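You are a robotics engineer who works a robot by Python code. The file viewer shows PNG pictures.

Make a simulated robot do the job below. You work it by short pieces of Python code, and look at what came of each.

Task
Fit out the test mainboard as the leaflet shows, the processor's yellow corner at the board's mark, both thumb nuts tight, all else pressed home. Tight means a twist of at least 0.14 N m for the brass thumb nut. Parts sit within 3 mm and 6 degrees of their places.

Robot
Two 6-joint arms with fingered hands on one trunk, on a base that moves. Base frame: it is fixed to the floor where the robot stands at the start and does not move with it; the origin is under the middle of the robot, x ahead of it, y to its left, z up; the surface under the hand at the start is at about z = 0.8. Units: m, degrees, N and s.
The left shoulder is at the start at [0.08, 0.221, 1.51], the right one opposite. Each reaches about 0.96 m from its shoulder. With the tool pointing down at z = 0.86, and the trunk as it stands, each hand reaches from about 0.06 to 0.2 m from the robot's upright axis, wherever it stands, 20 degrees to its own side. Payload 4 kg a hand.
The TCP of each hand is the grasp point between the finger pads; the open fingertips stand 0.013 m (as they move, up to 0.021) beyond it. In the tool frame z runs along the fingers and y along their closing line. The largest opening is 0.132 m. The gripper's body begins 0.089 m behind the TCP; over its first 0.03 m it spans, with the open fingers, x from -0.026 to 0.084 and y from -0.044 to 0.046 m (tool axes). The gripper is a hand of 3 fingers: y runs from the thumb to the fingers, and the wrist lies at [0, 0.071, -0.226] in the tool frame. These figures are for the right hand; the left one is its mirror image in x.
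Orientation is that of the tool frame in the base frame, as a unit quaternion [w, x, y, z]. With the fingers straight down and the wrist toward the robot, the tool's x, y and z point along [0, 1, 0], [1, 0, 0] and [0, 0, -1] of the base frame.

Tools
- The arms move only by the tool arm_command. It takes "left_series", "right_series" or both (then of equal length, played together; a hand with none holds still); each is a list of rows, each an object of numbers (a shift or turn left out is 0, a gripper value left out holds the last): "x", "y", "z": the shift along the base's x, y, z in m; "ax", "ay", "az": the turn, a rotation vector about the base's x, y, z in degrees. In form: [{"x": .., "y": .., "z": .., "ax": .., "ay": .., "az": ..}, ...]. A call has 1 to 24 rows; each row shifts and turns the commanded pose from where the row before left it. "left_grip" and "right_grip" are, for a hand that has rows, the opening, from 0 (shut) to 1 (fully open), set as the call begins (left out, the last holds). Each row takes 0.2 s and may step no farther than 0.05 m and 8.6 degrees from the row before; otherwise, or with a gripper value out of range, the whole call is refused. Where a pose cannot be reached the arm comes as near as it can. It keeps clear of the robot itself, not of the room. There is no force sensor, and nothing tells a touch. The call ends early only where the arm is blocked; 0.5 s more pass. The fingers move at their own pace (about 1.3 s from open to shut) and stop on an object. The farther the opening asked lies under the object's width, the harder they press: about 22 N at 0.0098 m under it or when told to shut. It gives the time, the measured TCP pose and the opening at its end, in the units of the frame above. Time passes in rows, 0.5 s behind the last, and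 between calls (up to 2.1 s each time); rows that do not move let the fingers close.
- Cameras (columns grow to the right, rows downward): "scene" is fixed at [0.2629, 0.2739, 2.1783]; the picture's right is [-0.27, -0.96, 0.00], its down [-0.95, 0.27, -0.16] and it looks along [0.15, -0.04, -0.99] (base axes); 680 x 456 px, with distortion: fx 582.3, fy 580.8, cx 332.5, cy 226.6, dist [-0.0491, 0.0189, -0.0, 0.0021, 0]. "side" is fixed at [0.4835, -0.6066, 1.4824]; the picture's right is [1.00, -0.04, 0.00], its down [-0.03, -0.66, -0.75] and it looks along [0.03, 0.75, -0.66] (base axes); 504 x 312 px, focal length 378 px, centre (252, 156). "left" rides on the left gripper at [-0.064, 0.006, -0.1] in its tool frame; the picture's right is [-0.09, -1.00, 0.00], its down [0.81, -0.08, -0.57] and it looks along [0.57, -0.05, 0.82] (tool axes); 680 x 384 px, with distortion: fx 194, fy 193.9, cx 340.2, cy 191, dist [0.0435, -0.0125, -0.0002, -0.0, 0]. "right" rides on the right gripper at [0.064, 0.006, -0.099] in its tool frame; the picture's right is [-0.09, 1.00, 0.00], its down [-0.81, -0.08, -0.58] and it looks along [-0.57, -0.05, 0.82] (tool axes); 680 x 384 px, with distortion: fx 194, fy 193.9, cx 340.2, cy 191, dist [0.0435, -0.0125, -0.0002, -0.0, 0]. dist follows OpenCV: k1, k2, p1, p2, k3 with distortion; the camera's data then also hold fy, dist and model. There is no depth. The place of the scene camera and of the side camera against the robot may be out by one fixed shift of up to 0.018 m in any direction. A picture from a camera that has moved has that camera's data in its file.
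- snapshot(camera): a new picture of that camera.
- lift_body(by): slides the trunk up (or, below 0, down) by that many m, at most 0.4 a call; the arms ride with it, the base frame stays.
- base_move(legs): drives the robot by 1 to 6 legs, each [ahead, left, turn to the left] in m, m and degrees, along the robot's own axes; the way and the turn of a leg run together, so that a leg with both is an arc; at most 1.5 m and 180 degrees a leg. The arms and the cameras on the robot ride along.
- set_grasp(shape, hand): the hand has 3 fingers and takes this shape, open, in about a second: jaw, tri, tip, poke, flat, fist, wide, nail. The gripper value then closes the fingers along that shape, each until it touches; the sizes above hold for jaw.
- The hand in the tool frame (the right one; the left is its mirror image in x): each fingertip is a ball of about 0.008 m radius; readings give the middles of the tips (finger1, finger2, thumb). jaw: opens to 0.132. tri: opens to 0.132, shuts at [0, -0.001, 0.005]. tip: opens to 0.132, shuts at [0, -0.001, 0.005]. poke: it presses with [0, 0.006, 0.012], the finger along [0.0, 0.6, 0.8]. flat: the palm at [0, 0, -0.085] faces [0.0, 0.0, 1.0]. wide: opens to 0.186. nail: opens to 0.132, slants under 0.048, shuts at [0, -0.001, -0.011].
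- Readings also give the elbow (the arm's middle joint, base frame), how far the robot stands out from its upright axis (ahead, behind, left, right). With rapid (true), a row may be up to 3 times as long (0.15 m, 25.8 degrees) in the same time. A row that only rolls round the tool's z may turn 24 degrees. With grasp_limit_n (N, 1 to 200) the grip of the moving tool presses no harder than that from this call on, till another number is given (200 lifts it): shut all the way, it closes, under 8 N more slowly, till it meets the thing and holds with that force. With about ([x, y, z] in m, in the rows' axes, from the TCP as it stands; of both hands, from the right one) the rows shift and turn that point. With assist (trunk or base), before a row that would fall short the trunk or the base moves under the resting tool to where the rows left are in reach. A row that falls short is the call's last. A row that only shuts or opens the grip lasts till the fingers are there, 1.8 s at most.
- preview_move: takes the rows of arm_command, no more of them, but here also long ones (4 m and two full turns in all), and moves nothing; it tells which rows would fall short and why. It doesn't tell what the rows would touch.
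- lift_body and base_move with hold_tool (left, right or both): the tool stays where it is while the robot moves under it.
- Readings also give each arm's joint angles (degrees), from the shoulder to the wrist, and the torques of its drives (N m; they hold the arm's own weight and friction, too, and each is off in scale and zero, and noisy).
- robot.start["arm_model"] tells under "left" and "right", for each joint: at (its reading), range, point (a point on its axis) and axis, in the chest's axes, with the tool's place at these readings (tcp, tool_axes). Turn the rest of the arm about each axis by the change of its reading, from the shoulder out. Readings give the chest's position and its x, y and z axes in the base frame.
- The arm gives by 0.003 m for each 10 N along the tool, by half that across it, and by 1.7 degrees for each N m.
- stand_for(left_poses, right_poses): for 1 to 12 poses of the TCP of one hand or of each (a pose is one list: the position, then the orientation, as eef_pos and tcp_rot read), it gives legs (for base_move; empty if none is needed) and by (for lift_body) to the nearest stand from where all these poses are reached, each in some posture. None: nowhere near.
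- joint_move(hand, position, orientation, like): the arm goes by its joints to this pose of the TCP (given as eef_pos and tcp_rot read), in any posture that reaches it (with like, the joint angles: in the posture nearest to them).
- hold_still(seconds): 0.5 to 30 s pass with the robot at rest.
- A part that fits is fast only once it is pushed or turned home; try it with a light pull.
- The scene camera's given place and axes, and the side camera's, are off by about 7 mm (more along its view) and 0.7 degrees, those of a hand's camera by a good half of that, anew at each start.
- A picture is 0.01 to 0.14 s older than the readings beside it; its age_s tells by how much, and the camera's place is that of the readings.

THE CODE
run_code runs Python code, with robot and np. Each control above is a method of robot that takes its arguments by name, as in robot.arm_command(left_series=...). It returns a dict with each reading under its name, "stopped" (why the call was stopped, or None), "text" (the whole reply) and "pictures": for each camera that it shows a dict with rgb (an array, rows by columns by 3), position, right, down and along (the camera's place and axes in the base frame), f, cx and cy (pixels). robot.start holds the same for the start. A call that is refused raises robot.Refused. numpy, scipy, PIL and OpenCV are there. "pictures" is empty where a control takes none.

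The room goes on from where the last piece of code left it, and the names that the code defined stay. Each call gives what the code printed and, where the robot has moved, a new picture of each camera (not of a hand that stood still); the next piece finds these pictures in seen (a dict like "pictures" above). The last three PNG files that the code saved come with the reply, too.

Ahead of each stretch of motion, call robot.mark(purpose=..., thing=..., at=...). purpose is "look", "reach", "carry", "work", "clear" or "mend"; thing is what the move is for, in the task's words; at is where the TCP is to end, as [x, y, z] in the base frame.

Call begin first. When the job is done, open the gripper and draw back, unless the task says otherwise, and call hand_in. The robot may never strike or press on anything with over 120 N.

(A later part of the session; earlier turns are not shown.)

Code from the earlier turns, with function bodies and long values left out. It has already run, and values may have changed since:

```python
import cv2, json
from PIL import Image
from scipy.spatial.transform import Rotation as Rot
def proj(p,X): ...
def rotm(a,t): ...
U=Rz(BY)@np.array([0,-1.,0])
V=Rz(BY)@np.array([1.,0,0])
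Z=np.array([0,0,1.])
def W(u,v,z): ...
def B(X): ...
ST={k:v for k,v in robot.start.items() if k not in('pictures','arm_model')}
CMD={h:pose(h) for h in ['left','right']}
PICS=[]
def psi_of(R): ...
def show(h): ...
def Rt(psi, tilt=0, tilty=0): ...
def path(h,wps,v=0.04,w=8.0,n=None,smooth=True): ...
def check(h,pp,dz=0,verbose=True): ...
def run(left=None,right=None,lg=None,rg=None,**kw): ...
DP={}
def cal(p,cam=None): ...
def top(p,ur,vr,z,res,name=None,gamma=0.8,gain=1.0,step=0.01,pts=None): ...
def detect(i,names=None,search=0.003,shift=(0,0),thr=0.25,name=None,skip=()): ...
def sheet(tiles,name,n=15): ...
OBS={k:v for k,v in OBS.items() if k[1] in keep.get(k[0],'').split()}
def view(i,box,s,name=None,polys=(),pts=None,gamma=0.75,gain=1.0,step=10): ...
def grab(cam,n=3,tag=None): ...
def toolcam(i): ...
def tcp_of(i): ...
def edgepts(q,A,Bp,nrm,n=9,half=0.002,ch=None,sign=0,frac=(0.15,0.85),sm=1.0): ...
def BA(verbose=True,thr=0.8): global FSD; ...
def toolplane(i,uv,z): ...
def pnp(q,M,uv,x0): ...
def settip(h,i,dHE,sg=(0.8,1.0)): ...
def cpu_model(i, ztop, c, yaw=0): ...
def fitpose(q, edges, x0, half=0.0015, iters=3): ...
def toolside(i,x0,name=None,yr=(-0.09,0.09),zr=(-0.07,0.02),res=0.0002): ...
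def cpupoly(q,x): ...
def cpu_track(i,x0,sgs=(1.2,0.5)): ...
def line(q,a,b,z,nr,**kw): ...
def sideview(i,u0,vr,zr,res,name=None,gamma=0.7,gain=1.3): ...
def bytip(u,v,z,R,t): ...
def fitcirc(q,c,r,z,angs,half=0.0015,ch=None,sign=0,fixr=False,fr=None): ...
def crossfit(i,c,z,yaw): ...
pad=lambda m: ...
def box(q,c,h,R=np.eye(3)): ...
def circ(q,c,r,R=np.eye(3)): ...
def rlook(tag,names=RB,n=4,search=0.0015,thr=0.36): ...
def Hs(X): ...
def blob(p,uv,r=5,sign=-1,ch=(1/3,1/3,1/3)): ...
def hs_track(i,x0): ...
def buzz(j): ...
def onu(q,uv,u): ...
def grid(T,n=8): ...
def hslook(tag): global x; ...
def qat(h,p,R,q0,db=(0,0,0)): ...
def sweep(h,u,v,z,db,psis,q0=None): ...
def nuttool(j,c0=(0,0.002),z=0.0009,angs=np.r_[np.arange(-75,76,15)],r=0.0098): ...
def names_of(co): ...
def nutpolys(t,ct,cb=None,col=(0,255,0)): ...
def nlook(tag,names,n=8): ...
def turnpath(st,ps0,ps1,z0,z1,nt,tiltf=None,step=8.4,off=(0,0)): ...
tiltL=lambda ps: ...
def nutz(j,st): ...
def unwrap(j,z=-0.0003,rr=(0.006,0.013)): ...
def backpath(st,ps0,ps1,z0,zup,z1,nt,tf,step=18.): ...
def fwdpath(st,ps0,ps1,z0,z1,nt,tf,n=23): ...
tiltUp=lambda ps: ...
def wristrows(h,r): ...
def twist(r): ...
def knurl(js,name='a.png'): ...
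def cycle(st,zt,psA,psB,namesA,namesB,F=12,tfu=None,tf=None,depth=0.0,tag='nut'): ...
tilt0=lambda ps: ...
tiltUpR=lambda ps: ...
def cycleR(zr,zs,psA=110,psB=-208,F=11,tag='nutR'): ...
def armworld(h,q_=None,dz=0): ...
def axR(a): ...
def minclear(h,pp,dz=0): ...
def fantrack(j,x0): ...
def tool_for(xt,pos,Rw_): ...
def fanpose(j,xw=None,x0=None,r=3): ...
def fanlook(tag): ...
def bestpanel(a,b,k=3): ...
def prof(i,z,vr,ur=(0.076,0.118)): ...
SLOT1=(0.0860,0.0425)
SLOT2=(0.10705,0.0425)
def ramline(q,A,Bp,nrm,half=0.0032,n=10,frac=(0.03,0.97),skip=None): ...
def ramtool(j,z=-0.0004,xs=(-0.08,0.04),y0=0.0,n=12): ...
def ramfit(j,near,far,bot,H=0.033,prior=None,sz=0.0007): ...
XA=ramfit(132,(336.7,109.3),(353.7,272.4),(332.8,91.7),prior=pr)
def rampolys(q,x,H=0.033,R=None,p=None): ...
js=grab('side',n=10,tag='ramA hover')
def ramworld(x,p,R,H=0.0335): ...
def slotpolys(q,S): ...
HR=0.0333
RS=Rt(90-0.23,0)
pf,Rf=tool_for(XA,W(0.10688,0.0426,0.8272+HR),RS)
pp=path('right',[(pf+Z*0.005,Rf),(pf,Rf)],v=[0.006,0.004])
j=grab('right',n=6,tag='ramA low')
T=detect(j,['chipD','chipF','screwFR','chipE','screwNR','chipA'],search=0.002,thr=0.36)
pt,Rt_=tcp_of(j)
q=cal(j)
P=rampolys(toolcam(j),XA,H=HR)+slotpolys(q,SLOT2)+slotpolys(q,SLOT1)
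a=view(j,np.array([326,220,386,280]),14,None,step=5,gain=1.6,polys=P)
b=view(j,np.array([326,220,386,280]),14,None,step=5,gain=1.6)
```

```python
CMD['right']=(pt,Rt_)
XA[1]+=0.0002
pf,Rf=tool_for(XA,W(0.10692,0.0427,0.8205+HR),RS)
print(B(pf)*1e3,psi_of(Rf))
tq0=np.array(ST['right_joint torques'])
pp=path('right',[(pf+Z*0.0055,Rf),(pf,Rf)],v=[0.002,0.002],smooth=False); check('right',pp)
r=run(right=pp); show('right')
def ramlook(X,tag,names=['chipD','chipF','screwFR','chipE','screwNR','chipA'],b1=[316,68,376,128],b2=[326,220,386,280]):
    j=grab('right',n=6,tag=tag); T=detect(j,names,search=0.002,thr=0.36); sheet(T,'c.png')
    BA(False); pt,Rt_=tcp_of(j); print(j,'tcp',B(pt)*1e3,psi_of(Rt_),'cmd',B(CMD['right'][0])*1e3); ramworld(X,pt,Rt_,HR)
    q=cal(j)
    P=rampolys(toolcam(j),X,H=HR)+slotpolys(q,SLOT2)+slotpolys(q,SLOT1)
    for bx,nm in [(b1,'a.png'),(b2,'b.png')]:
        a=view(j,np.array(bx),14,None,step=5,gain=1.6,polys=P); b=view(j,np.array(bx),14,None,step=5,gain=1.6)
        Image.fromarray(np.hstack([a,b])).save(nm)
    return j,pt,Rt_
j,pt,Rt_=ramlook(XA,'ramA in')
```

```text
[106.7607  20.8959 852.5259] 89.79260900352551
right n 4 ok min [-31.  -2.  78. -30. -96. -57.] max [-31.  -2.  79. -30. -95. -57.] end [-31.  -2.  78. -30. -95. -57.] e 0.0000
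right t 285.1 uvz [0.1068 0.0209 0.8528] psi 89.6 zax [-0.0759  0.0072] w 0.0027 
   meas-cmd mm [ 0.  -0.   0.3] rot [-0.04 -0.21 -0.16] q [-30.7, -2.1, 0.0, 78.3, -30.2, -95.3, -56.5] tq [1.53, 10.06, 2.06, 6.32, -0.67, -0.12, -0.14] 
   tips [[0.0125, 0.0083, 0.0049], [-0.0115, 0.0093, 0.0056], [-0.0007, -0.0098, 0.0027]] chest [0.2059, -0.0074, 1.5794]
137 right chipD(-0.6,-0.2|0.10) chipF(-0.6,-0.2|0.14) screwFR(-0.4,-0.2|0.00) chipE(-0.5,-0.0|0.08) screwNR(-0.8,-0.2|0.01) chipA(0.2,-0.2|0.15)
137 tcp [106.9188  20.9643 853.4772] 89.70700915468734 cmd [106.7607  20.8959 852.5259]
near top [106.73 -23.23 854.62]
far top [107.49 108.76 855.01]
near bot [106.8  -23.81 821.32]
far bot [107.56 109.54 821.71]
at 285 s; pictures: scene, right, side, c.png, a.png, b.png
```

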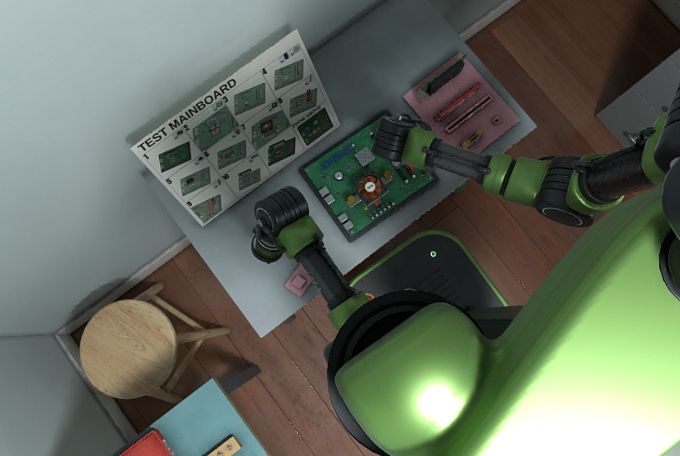

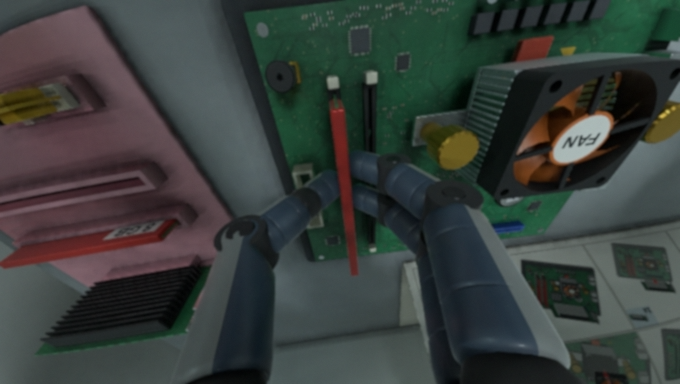

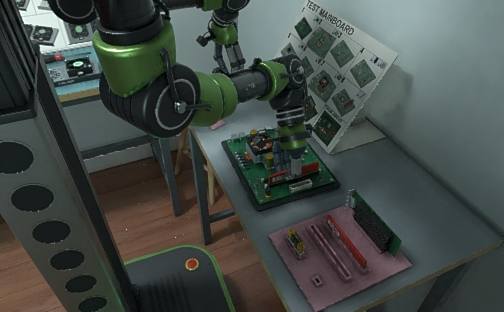

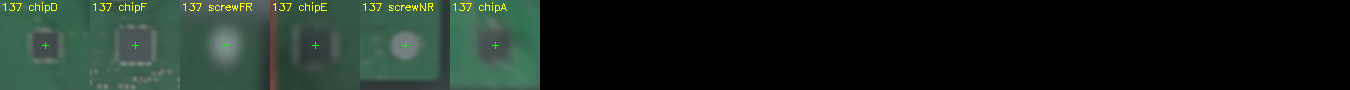

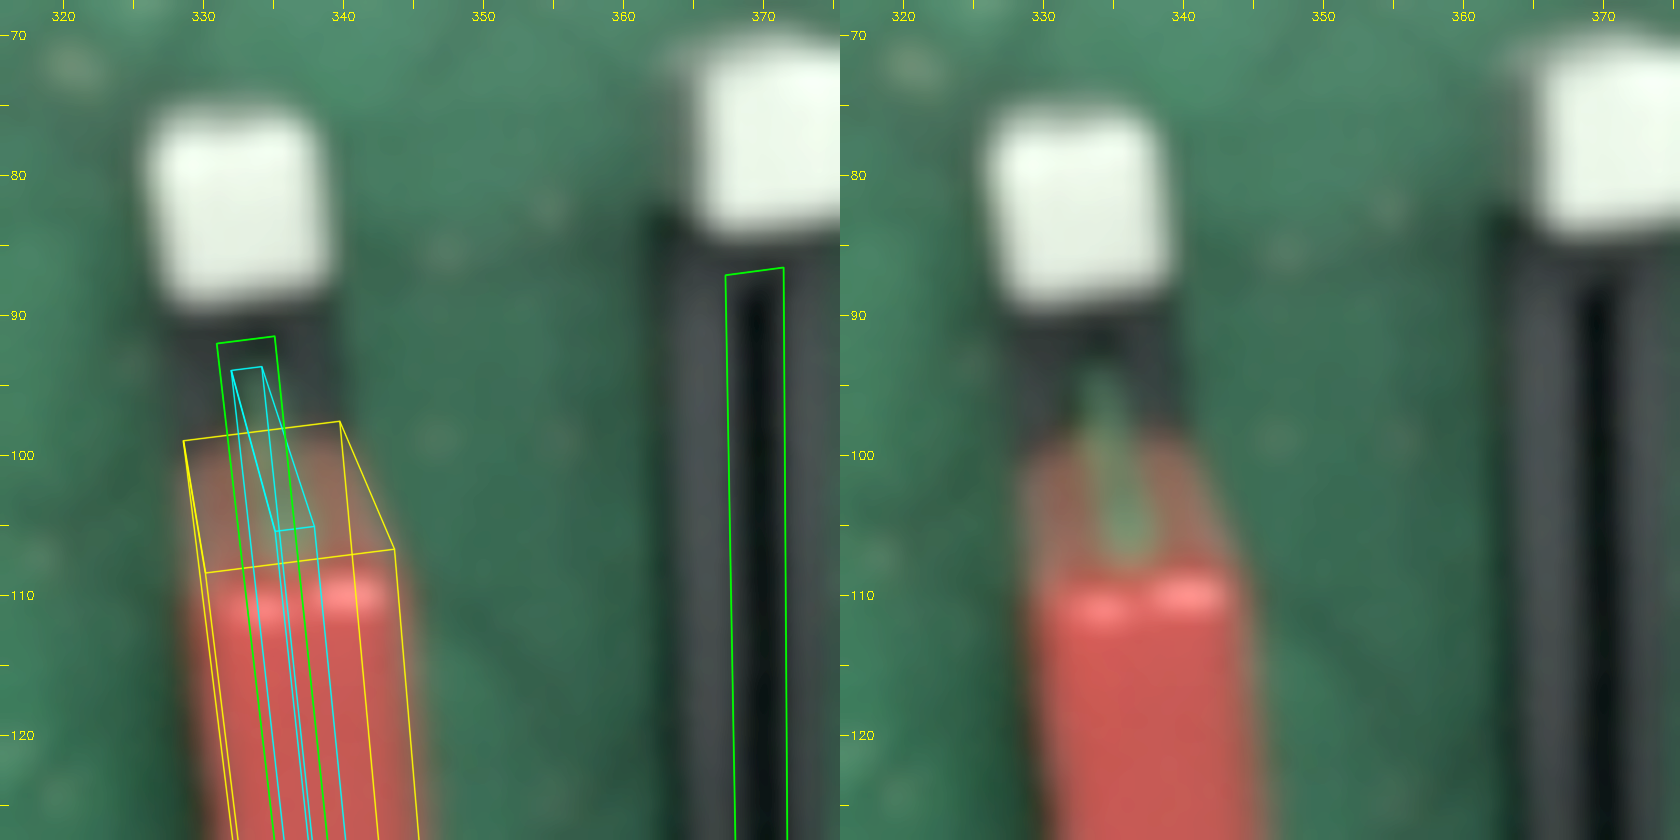

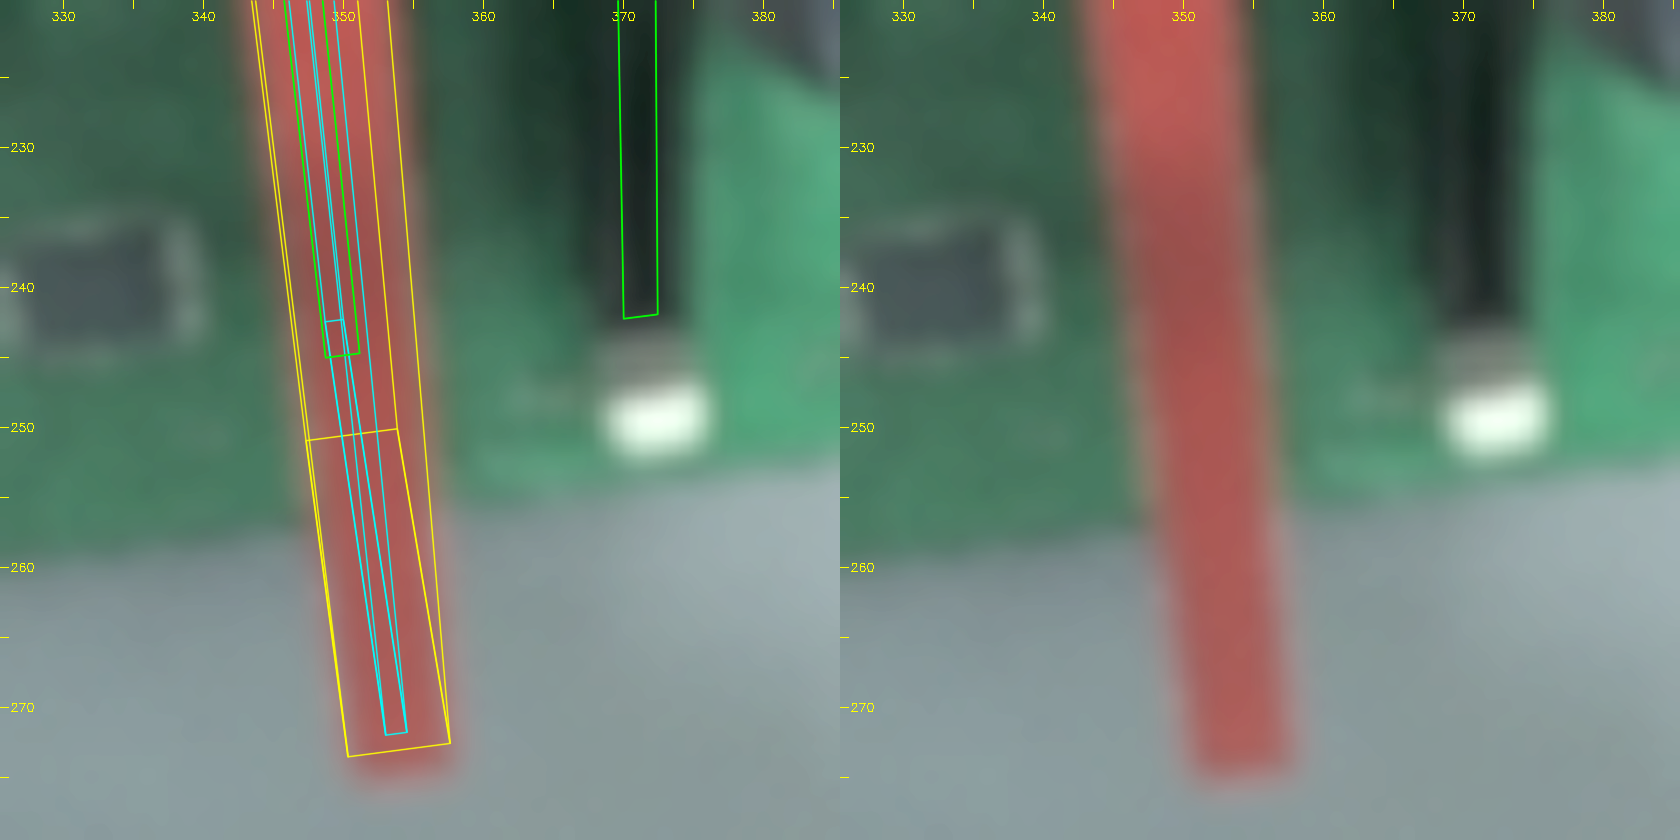

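```python
jl=grab('left',n=8,tag='ramA in'); DP[jl]=DP[134].copy()
T=detect(jl,['chipA','chipB','screwFL'],search=0.003,thr=0.36); BA(False)
sideview(jl,0.107,(0.02,0.125),(0.81,0.865),0.0001,'a.png',gain=1.6)
js=grab('side',n=10,tag='ramA in'); sideview(js,0.107,(-0.04,0.125),(0.81,0.865),0.00012,'b.png',gain=1.6)
print(jl,js)
```

```text
138 left chipA(-0.8,-0.2|0.08) chipB(0.0,0.5|0.14) screwFL(0.1,0.0|0.05)
138 139
at 285 s; pictures: a.png, b.png
```

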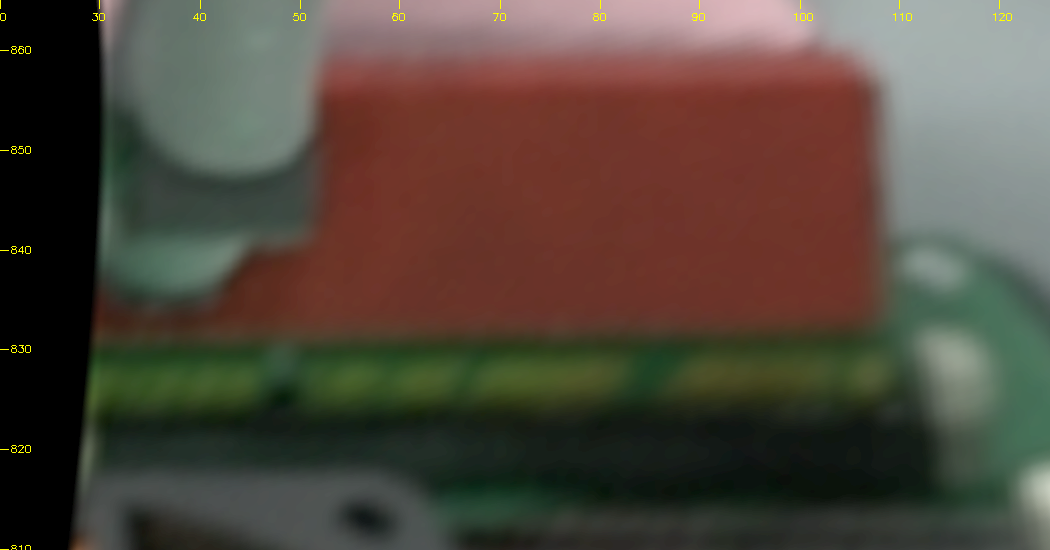

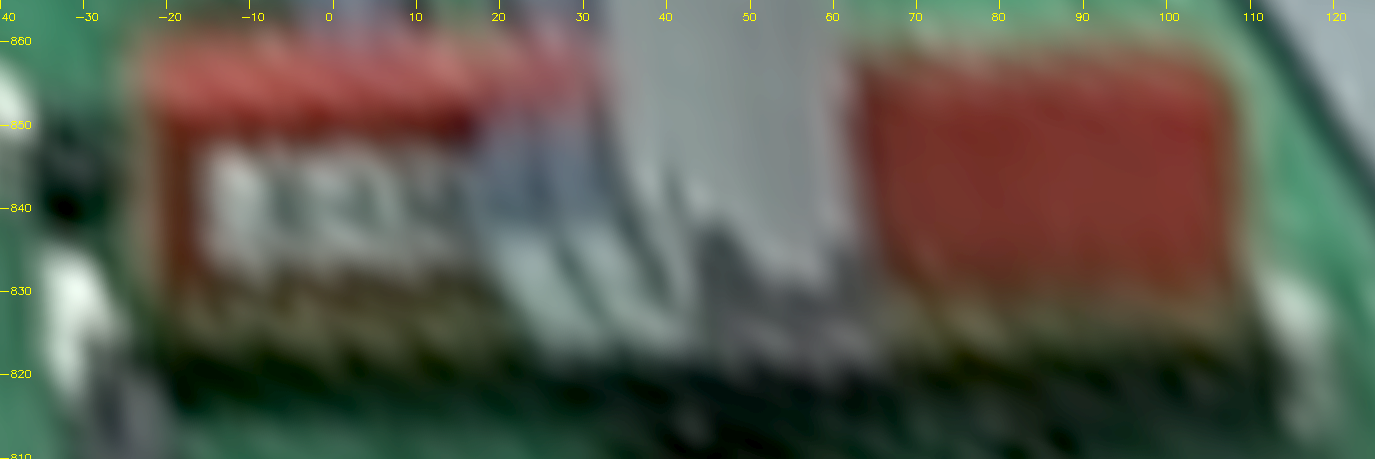

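```python
def sideedge(i,u0,z0,v0,v1,ch,sign,half=0.003,n=8):
    e=edgepts(cal(i),W(u0,v0,z0),W(u0,v1,z0),Z,n=n,half=half,ch=ch,sign=sign,frac=(0,1))
    return np.array([B(x) for x in e])*1e3
for i,u0,zb in [(134,0.1056-0.0031,0.8505),(138,0.1072-0.0031,0.832)]:
    e=sideedge(i,u0,zb,0.054,0.104,[1,-1,0],1); print(i,'spreader bottom',np.round(e[:,2],2))
    e=sideedge(i,u0+0.0025,zb-0.0072,0.032,0.104,[1,1,-2],1,half=0.002); print(i,'gold bottom',np.round(e[:,2],2))
q=cal(137)
for S in [SLOT1]:
    for v in [-0.02,-0.01,0.0,0.01,0.095,0.1,0.105]:
        us=np.linspace(-0.003,0.003,61); pts=np.array([W(S[0]+(v-0.0425)*0.0033+du,v,0.8242) for du in us])
        uv=proj(q,pts).astype(np.float32); im=q['rgb'].astype(np.float32).mean(2)
        val=cv2.remap(im,uv[None,:,0],uv[None,:,1],cv2.INTER_CUBIC)[0]
        w=np.clip(np.percentile(val,55)-val,0,None); print(v,'groove off mm %.2f'%((w*us).sum()/w.sum()*1e3),np.round(val[::5]))
for jj in [132,133,136,137]: ramtool(jj,z=-0.001,xs=(-0.082,0.04))
```

```text
134 spreader bottom [851.82 851.82 851.84 851.85 851.85 851.91 851.89 852.09]
134 gold bottom [843.26 843.52 843.58 843.86 843.95 843.97 844.09 844.12]
138 spreader bottom [833.08 833.12 833.25 833.41 833.46 833.63 833.75 833.89]
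138 gold bottom [824.38 824.79 824.9  824.95 825.18 825.24 825.45 825.42]
-0.02 groove off mm -0.16 [32. 34. 32. 26. 17.  7.  6. 13. 24. 31. 33. 33. 30.]
-0.01 groove off mm -0.33 [27. 27. 25. 20. 12.  6.  7. 15. 22. 28. 31. 30. 25.]
0.0 groove off mm -0.71 [26. 24. 21. 16. 12. 15. 22. 27. 28. 28. 26. 24. 19.]
0.01 groove off mm -0.34 [23. 21. 19. 14.  8.  4.  6.  9. 16. 21. 23. 22. 18.]
0.095 groove off mm -0.05 [30. 25. 22. 16. 12. 10. 10. 11. 14. 15. 16. 15. 15.]
0.1 groove off mm -0.02 [32. 26. 23. 18. 15. 12. 11. 12. 15. 17. 18. 18. 17.]
0.105 groove off mm -0.24 [34. 28. 24. 19. 15. 13. 13. 16. 19. 22. 22. 22. 21.]
132 ram in tool: y0 -0.09 yaw -0.33 w [6.3 6.3 6.4 6.3 5.7 5.9 6.2 6.6 6.4 6.2 6.  6. ] res [-0.1 -0.1  0.   0.1  0.2  0.1  0.  -0.1 -0.1  0.2 -0.  -0. ]
133 ram in tool: y0 -0.08 yaw 0.00 w [6.4 6.4 6.3 6.5 6.9 6.9 6.9 6.7 6.7 6.9 6.8 6.8] res [-0.   0.  -0.   0.  -0.   0.  -0.   0.   0.1 -0.   0.  -0.1]
136 ram in tool: y0 -0.08 yaw 0.01 w [6.4 6.4 6.7 6.9 7.  7.  6.9 6.7 6.8 6.9 6.9 6.8] res [-0.1  0.   0.   0.  -0.  -0.  -0.   0.1  0.  -0.   0.  -0. ]
137 ram in tool: y0 -0.09 yaw -0.16 w [6.4 6.5 6.9 6.9 7.  7.  6.9 6.8 6.8 6.9 6.9 6.8] res [-0.1 -0.   0.   0.   0.1  0.  -0.   0.   0.  -0.1 -0.  -0. ]
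at 285 s; pictures: none, as the robot has not moved
```

```python
pc,Rc=CMD['right']
def pit(p,R,c,ang,axis):
    Q=rotm(axis,np.radians(ang)); return c+Q@(p-c),Q@R
cn=W(0.1066,-0.024,0.823)
p1,R1=pit(pc-V*0.0006,Rc,cn,-0.2,U)
p2,R2=pit(pc-V*0.0009-Z*0.0005,Rc,cn,-0.4,U)
p3,R3=pit(pc-V*0.0006-Z*0.0015,Rc,cn,-0.5,U)
print(B(p3)*1e3)
r=run(right=[(p1,R1),(p2,R2),(p3,R3)]); show('right')
j,pt,Rt_=ramlook(XA,'ramA in2')
jl=grab('left',n=8,tag='ramA in2'); DP[jl]=DP[138].copy()
sideview(jl,0.107,(0.02,0.125),(0.81,0.865),0.0001,'c.png',gain=1.6)
e=sideedge(jl,0.1041,0.831,0.054,0.104,[1,-1,0],1); print(jl,'spreader bottom',np.round(e[:,2],2))
```

```text
[106.7607  20.5388 850.6383]
right t 286.1 uvz [0.106  0.0212 0.8522] psi 89.6 zax [-0.0812  0.    ] w 0.0028 
   meas-cmd mm [-0.8  0.7  1.6] rot [ 0.28 -0.19 -0.14] q [-30.6, -2.0, 0.0, 78.0, -30.0, -95.2, -56.6] tq [2.24, 7.75, 2.77, 4.44, -0.05, -0.06, -0.18] 
   tips [[0.0125, 0.0083, 0.0049], [-0.0115, 0.0093, 0.0056], [-0.0009, -0.0089, 0.0032]] chest [0.2058, -0.0075, 1.5794]
140 right chipD(-0.5,-0.1|0.07) chipF(-0.4,-0.2|0.17) screwFR(-0.4,-1.1|0.00) chipE(-0.3,-0.5|0.11) screwNR(-0.4,-0.1|0.01) chipA(-0.2,-0.4|0.12)
140 tcp [106.4716  21.0009 852.4928] 89.62196990596482 cmd [106.7607  20.5388 850.6383]
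near top [106.24 -23.19 853.83]
far top [107.15 108.8  853.64]
near bot [106.2  -23.91 820.53]
far bot [107.12 109.43 820.34]
141 spreader bottom [832.43 832.54 832.59 832.68 832.7  832.92 833.11 833.22]
at 286 s; pictures: scene, side, a.png, b.png, c.png
```

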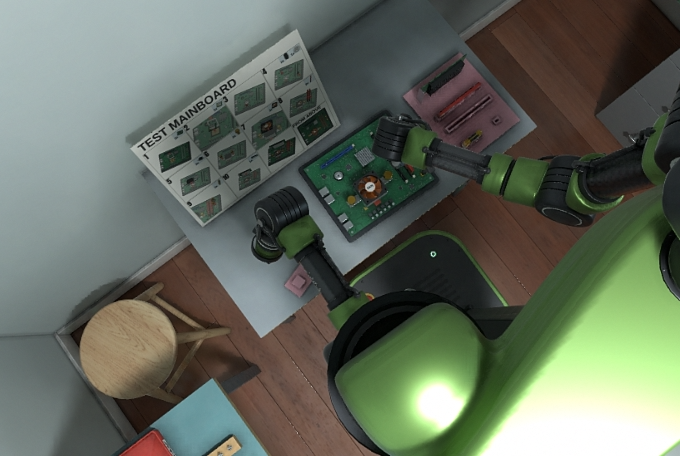

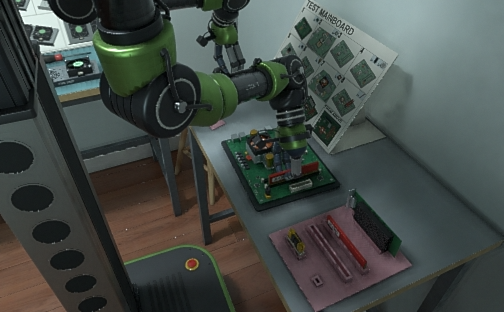

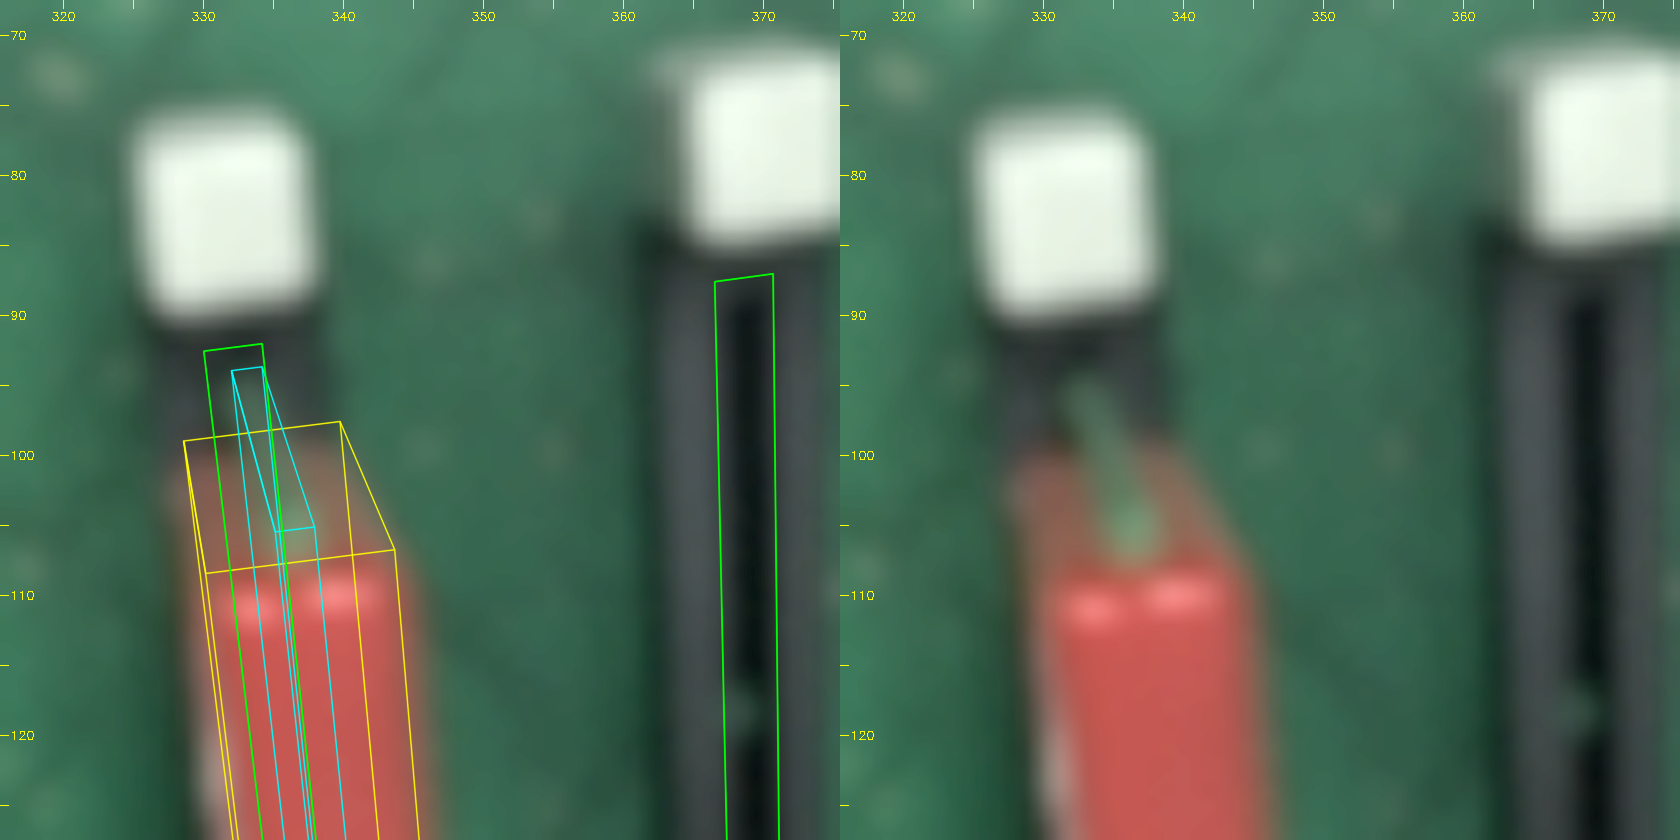

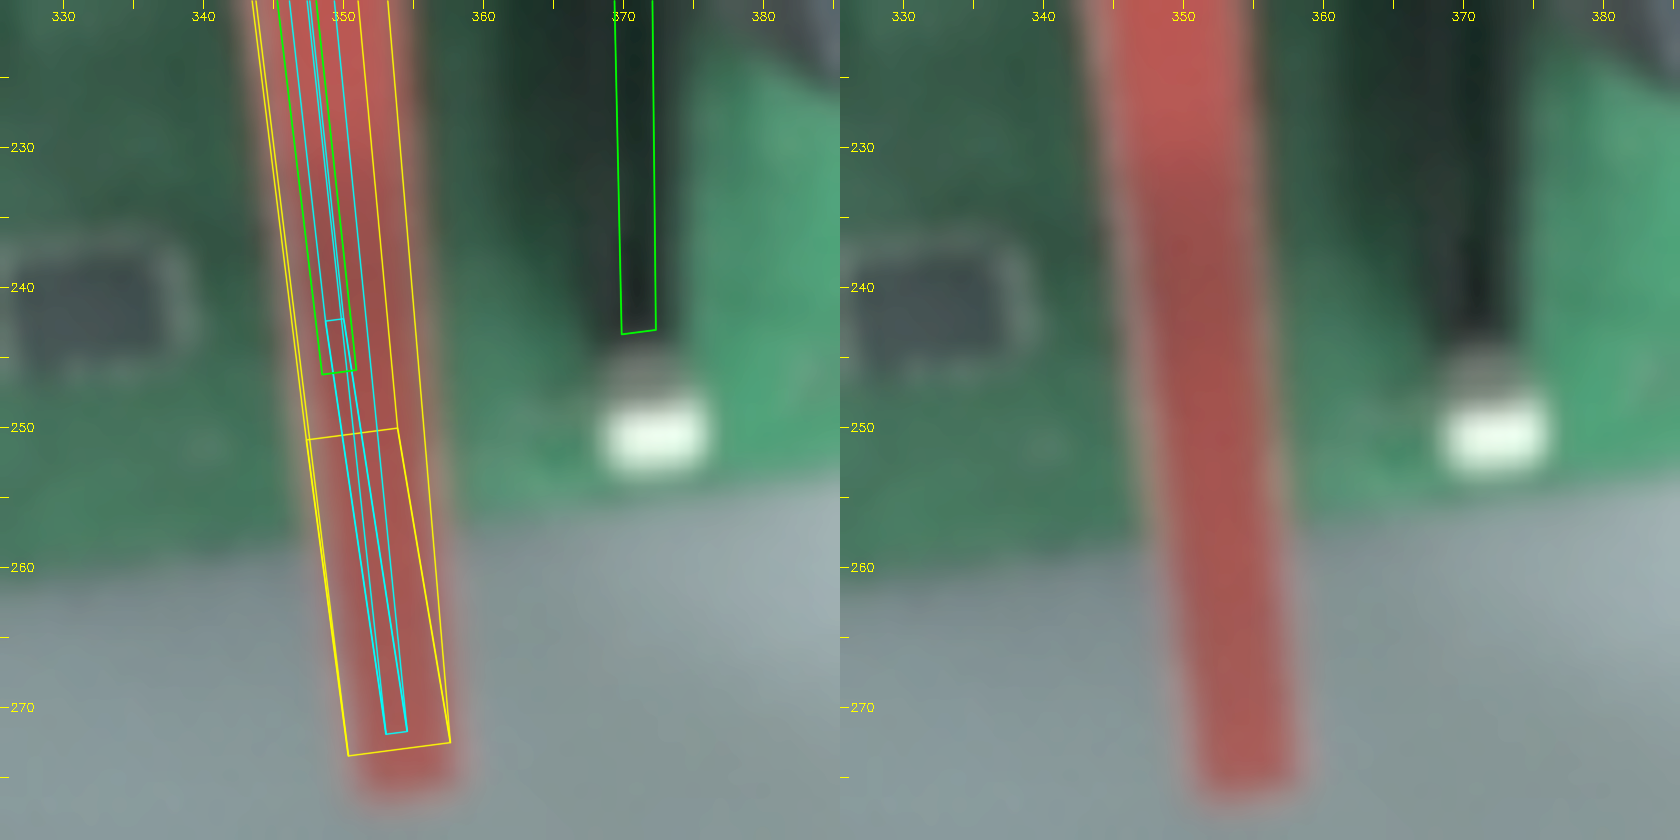

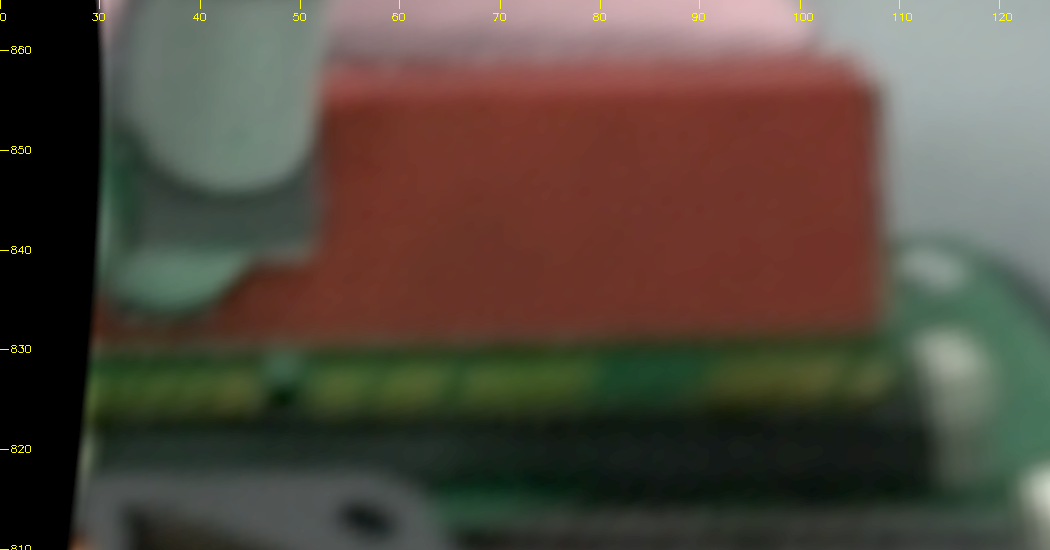

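```python
cands=[]
for p in PICS:
    if p['cam'] in('left','right'):
        q=cal(p['id']); 
        for nm,X in [('key',W(0.107,0.048,0.824)),('far',W(0.107,0.110,0.824))]:
            uv=proj(q,X); d=X-q['position']
            if 5<uv[0]<675 and 5<uv[1]<379 and d@q['along']>0:
                res=np.linalg.norm(proj(q,X+V*0.001)-uv),np.linalg.norm(proj(q,X+U*0.001)-uv)
                cands.append((nm,p['id'],p['cam'],p['tag'],round(res[0],2),round(res[1],2),np.round(B(q['position'])*1e3)))
for nm in['key','far']:
    for c in sorted([c for c in cands if c[0]==nm],key=lambda c:-c[4]*c[5])[:22]: print(c)
```

```text
('key', 42, 'left', 'bat low', np.float64(2.71), np.float64(2.19), array([-26.,  13., 919.]))
('key', 41, 'left', 'bat over holder', np.float64(2.61), np.float64(2.13), array([-26.,  16., 927.]))
('key', 43, 'left', 'bat released', np.float64(2.53), np.float64(2.11), array([-26.,  14., 928.]))
('key', 44, 'left', 'bat press', np.float64(2.5), np.float64(2.01), array([-22.,  14., 918.]))
('key', 57, 'right', 'buzzer pushed', np.float64(1.96), np.float64(1.98), array([ 67., -38., 936.]))
('key', 111, 'left', 'nutR final regrip', np.float64(1.77), np.float64(2.19), array([113.,   7., 958.]))
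('key', 45, 'left', 'bat done', np.float64(2.0), np.float64(1.8), array([-25.,  12., 960.]))
('key', 51, 'right', 'buzzer in', np.float64(1.86), np.float64(1.88), array([ 67., -37., 942.]))
('key', 52, 'right', 'buzzer eased', np.float64(1.84), np.float64(1.87), array([ 67., -37., 944.]))
('key', 55, 'right', 'buzzer wait', np.float64(1.83), np.float64(1.86), array([ 67., -37., 945.]))
('key', 50, 'right', 'buzzer over socket', np.float64(1.72), np.float64(1.76), array([ 67., -38., 953.]))
('key', 63, 'right', 'buzzer pressed2', np.float64(1.59), np.float64(1.65), array([ 67., -25., 952.]))
('key', 61, 'right', 'buzzer pressed', np.float64(1.57), np.float64(1.63), array([ 67., -23., 953.]))
('key', 34, 'left', 'behind lid', np.float64(1.6), np.float64(1.56), array([ 36.,   8., 963.]))
('key', 59, 'right', 'buzzer released', np.float64(1.49), np.float64(1.56), array([ 67., -23., 961.]))
('key', 109, 'left', 'nutR regrip', np.float64(1.67), np.float64(1.31), array([ 26.,  61., 965.]))
('key', 107, 'left', 'nutR regrip', np.float64(1.65), np.float64(1.25), array([ 20.,  59., 963.]))
('key', 103, 'left', 'nutR regrip', np.float64(1.65), np.float64(1.24), array([ 19.,  57., 964.]))
('key', 105, 'left', 'nutR regrip', np.float64(1.64), np.float64(1.24), array([ 19.,  57., 964.]))
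('key', 99, 'left', 'nutR regrip', np.float64(1.62), np.float64(1.23), array([ 19.,  58., 965.]))
('key', 101, 'left', 'nutR regrip', np.float64(1.61), np.float64(1.23), array([ 19.,  58., 965.]))
('key', 112, 'left', 'nutR tight a', np.float64(1.16), np.float64(1.6), array([ 95., -40., 957.]))
('far', 109, 'left', 'nutR regrip', np.float64(2.94), np.float64(1.72), array([ 26.,  61., 965.]))
('far', 107, 'left', 'nutR regrip', np.float64(2.86), np.float64(1.64), array([ 20.,  59., 963.]))
('far', 103, 'left', 'nutR regrip', np.float64(2.83), np.float64(1.62), array([ 19.,  57., 964.]))
('far', 105, 'left', 'nutR regrip', np.float64(2.8), np.float64(1.61), array([ 19.,  57., 964.]))
('far', 57, 'right', 'buzzer pushed', np.float64(1.94), np.float64(2.32), array([ 67., -38., 936.]))
('far', 99, 'left', 'nutR regrip', np.float64(2.78), np.float64(1.6), array([ 19.,  58., 965.]))
('far', 111, 'left', 'nutR final regrip', np.float64(1.82), np.float64(2.38), array([113.,   7., 958.]))
('far', 101, 'left', 'nutR regrip', np.float64(2.73), np.float64(1.58), array([ 19.,  58., 965.]))
('far', 51, 'right', 'buzzer in', np.float64(1.89), np.float64(2.21), array([ 67., -37., 942.]))
('far', 52, 'right', 'buzzer eased', np.float64(1.88), np.float64(2.19), array([ 67., -37., 944.]))
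('far', 55, 'right', 'buzzer wait', np.float64(1.87), np.float64(2.18), array([ 67., -37., 945.]))
('far', 50, 'right', 'buzzer over socket', np.float64(1.78), np.float64(2.05), array([ 67., -38., 953.]))
('far', 97, 'left', 'nut1 on stud', np.float64(2.5), np.float64(1.44), array([ 11.,  51., 963.]))
('far', 96, 'left', 'nut1 over stud', np.float64(2.34), np.float64(1.38), array([ 11.,  51., 971.]))
('far', 63, 'right', 'buzzer pressed2', np.float64(1.63), np.float64(1.87), array([ 67., -25., 952.]))
('far', 61, 'right', 'buzzer pressed', np.float64(1.62), np.float64(1.85), array([ 67., -23., 953.]))
('far', 59, 'right', 'buzzer released', np.float64(1.54), np.float64(1.76), array([ 67., -23., 961.]))
('far', 42, 'left', 'bat low', np.float64(1.48), np.float64(1.71), array([-26.,  13., 919.]))
('far', 41, 'left', 'bat over holder', np.float64(1.44), np.float64(1.65), array([-26.,  16., 927.]))
('far', 43, 'left', 'bat released', np.float64(1.4), np.float64(1.62), array([-26.,  14., 928.]))
('far', 120, 'right', 'fan lifted', np.float64(1.38), np.float64(1.58), array([177., 311., 986.]))
('far', 44, 'left', 'bat press', np.float64(1.34), np.float64(1.52), array([-22.,  14., 918.]))
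at 286 s; pictures: none, as the robot has not moved
```

```python
ims=[top(i,(0.078,0.116),(-0.036,0.122),0.8242,0.00012,None,gamma=0.55,gain=1.5) for i in [57,111,109,42,34]]
Image.fromarray(np.hstack(ims)).save('a.png')
ims=[top(i,(0.078,0.116),(0.03,0.066),0.8242,0.00008,None,gamma=0.55,gain=1.5,step=0.002) for i in [57,111,109,42]]
ims2=[top(i,(0.078,0.116),(0.09,0.122),0.8242,0.00008,None,gamma=0.55,gain=1.5,step=0.002) for i in [57,111,109,42]]
Image.fromarray(np.vstack([np.hstack(ims2),np.hstack(ims)])).save('b.png')
```

```text
at 286 s; pictures: a.png, b.png
```

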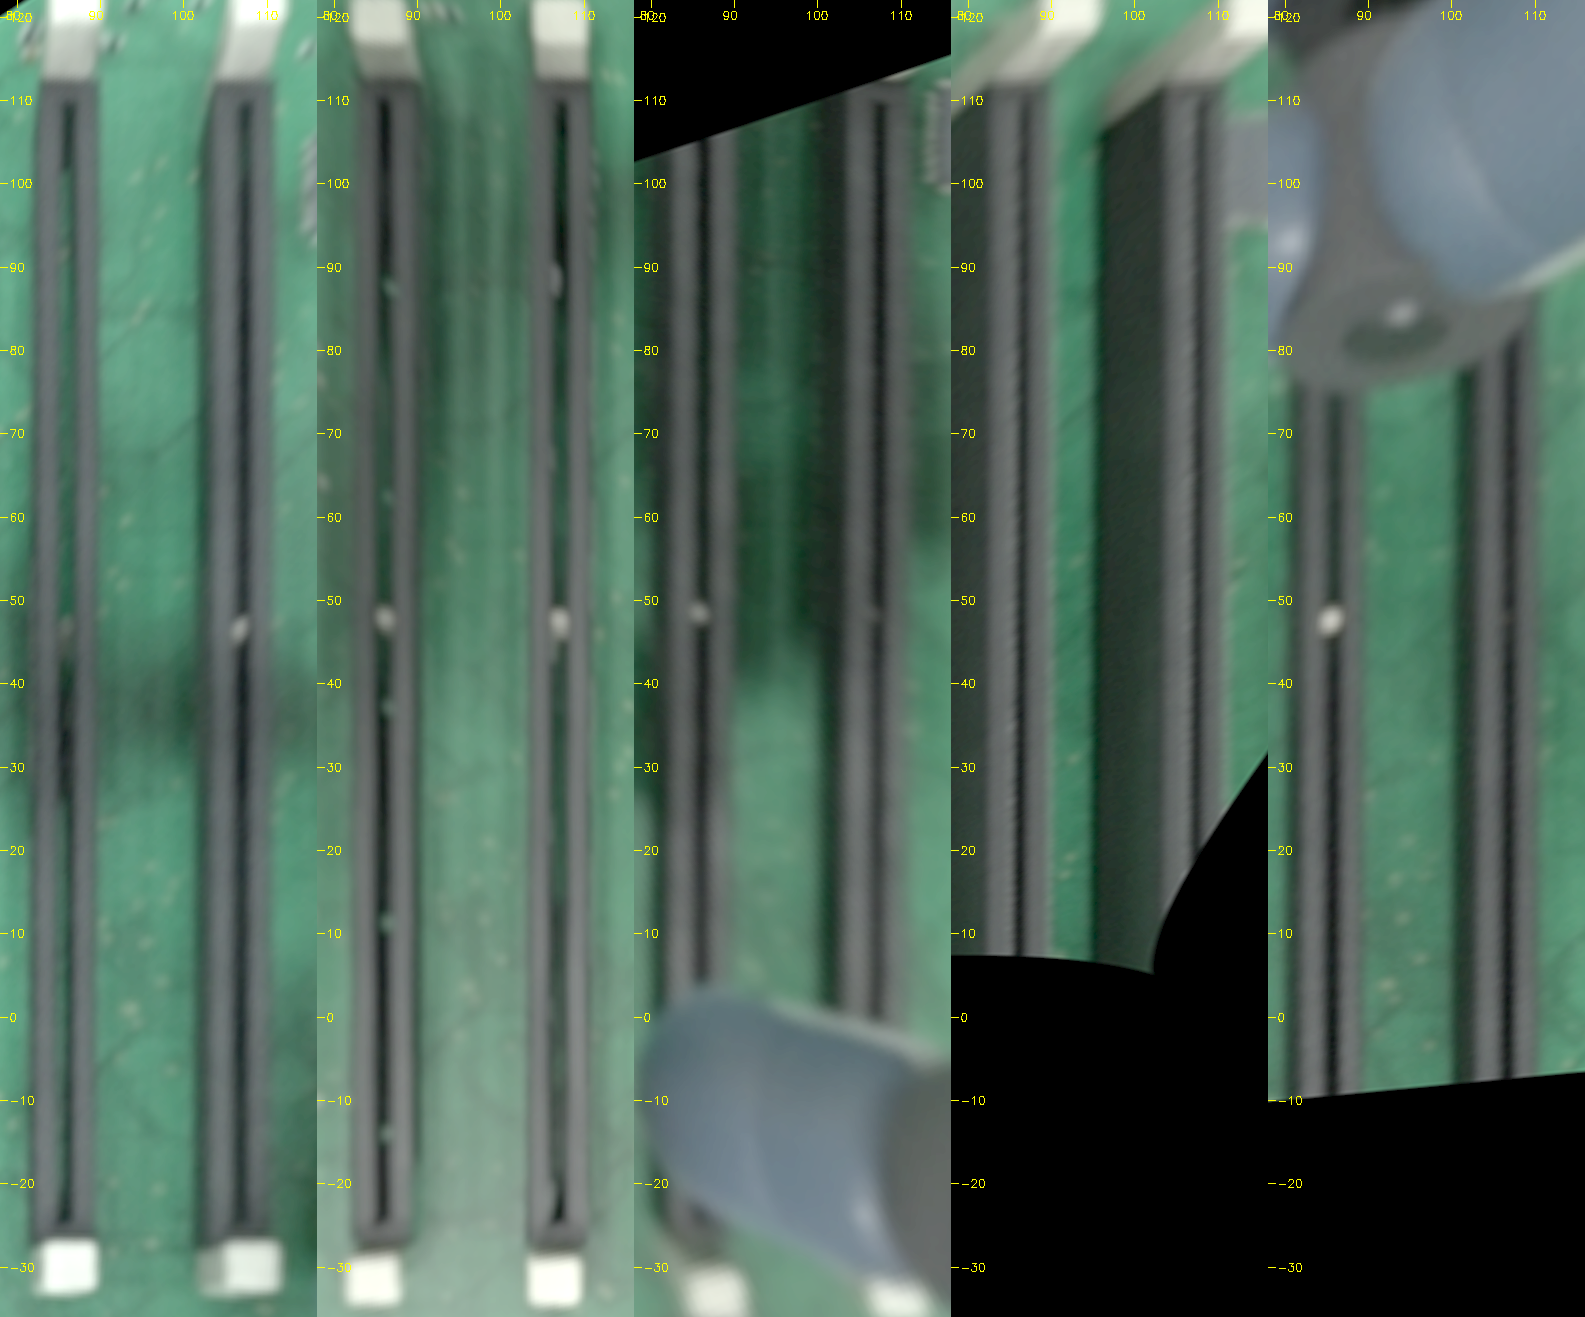

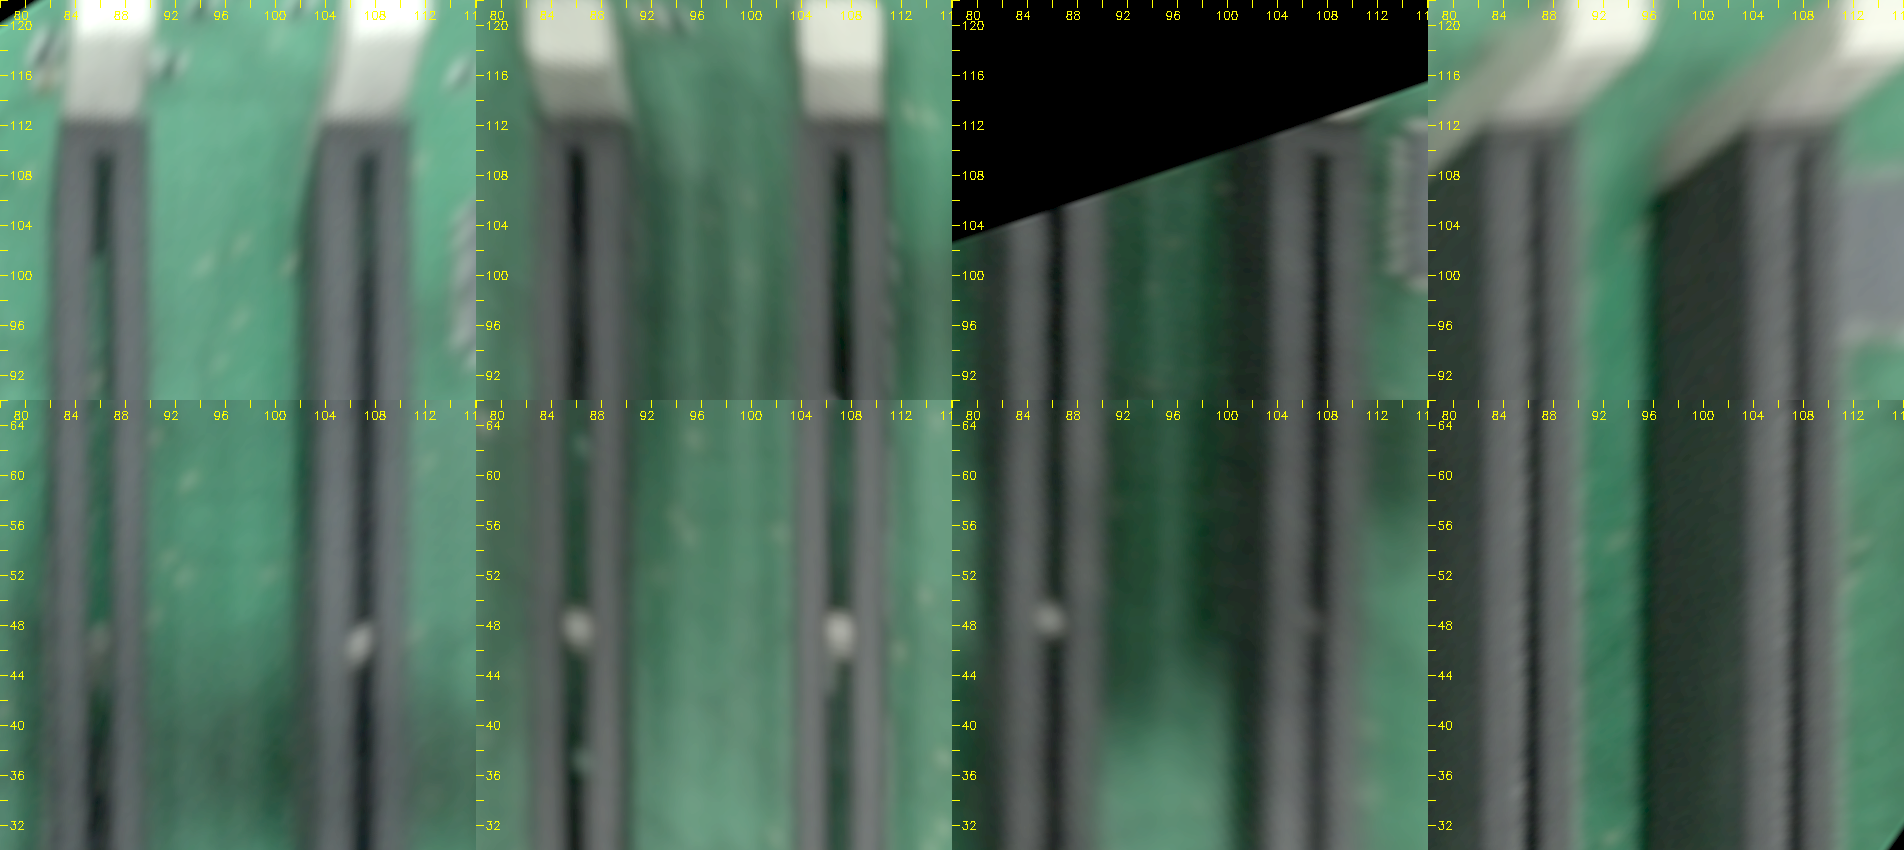

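```python
robot.mark(purpose='work',thing='memory stick',at=list(W(0.1068,0.0205,0.849)))
pc,Rc=CMD['right']
p1=pc+Z*0.0032+U*0.0002
p2=pc-Z*0.0025+U*0.0004
pp=[(p1,Rc),(p1,Rc)]+[(p1+(p2-p1)*t,Rc) for t in (0.33,0.66,1)]
r=run(right=pp,grasp_limit_n=22); show('right')
j,pt,Rt_=ramlook(XA,'ramA in3')
jl=grab('left',n=8,tag='ramA in3'); DP[jl]=DP[138].copy()
sideview(jl,0.107,(0.02,0.125),(0.81,0.865),0.0001,'c.png',gain=1.6)
e=sideedge(jl,0.1041,0.830,0.054,0.104,[1,-1,0],1,half=0.004); print(jl,'spreader bottom',np.round(e[:,2],2))
```

```text
right t 287.4 uvz [0.1068 0.0197 0.8503] psi 89.6 zax [-0.0828  0.0023] w 0.0034 
   meas-cmd mm [-0.4 -0.9  2.2] rot [ 0.41 -0.28 -0.15] q [-30.5, -2.0, 0.0, 77.8, -29.9, -94.9, -56.6] tq [1.84, 6.15, 1.91, 3.13, 0.09, -0.17, -0.28] 
   tips [[0.0124, 0.0081, 0.0048], [-0.0117, 0.0082, 0.0041], [-0.0009, -0.0089, 0.0032]] chest [0.2057, -0.0074, 1.5795]
142 right chipD(0.1,-0.5|0.06) chipF(0.1,-0.6|0.17) screwFR(0.3,-0.7|0.00) chipE(0.1,-0.4|0.04) screwNR(-0.0,-0.5|0.01) chipA(-0.2,-0.9|0.17)
142 tcp [106.7692  20.5524 850.9533] 89.58968423415672 cmd [107.1607  20.5388 848.1383]
near top [106.52 -23.64 852.31]
far top [107.49 108.36 852.05]
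near bot [106.4  -24.38 819.02]
far bot [107.39 108.97 818.75]
143 spreader bottom [831.95 832.17 832.31 832.6  832.81 832.92 833.02 833.14]
at 287 s; pictures: scene, side, a.png, b.png, c.png
```

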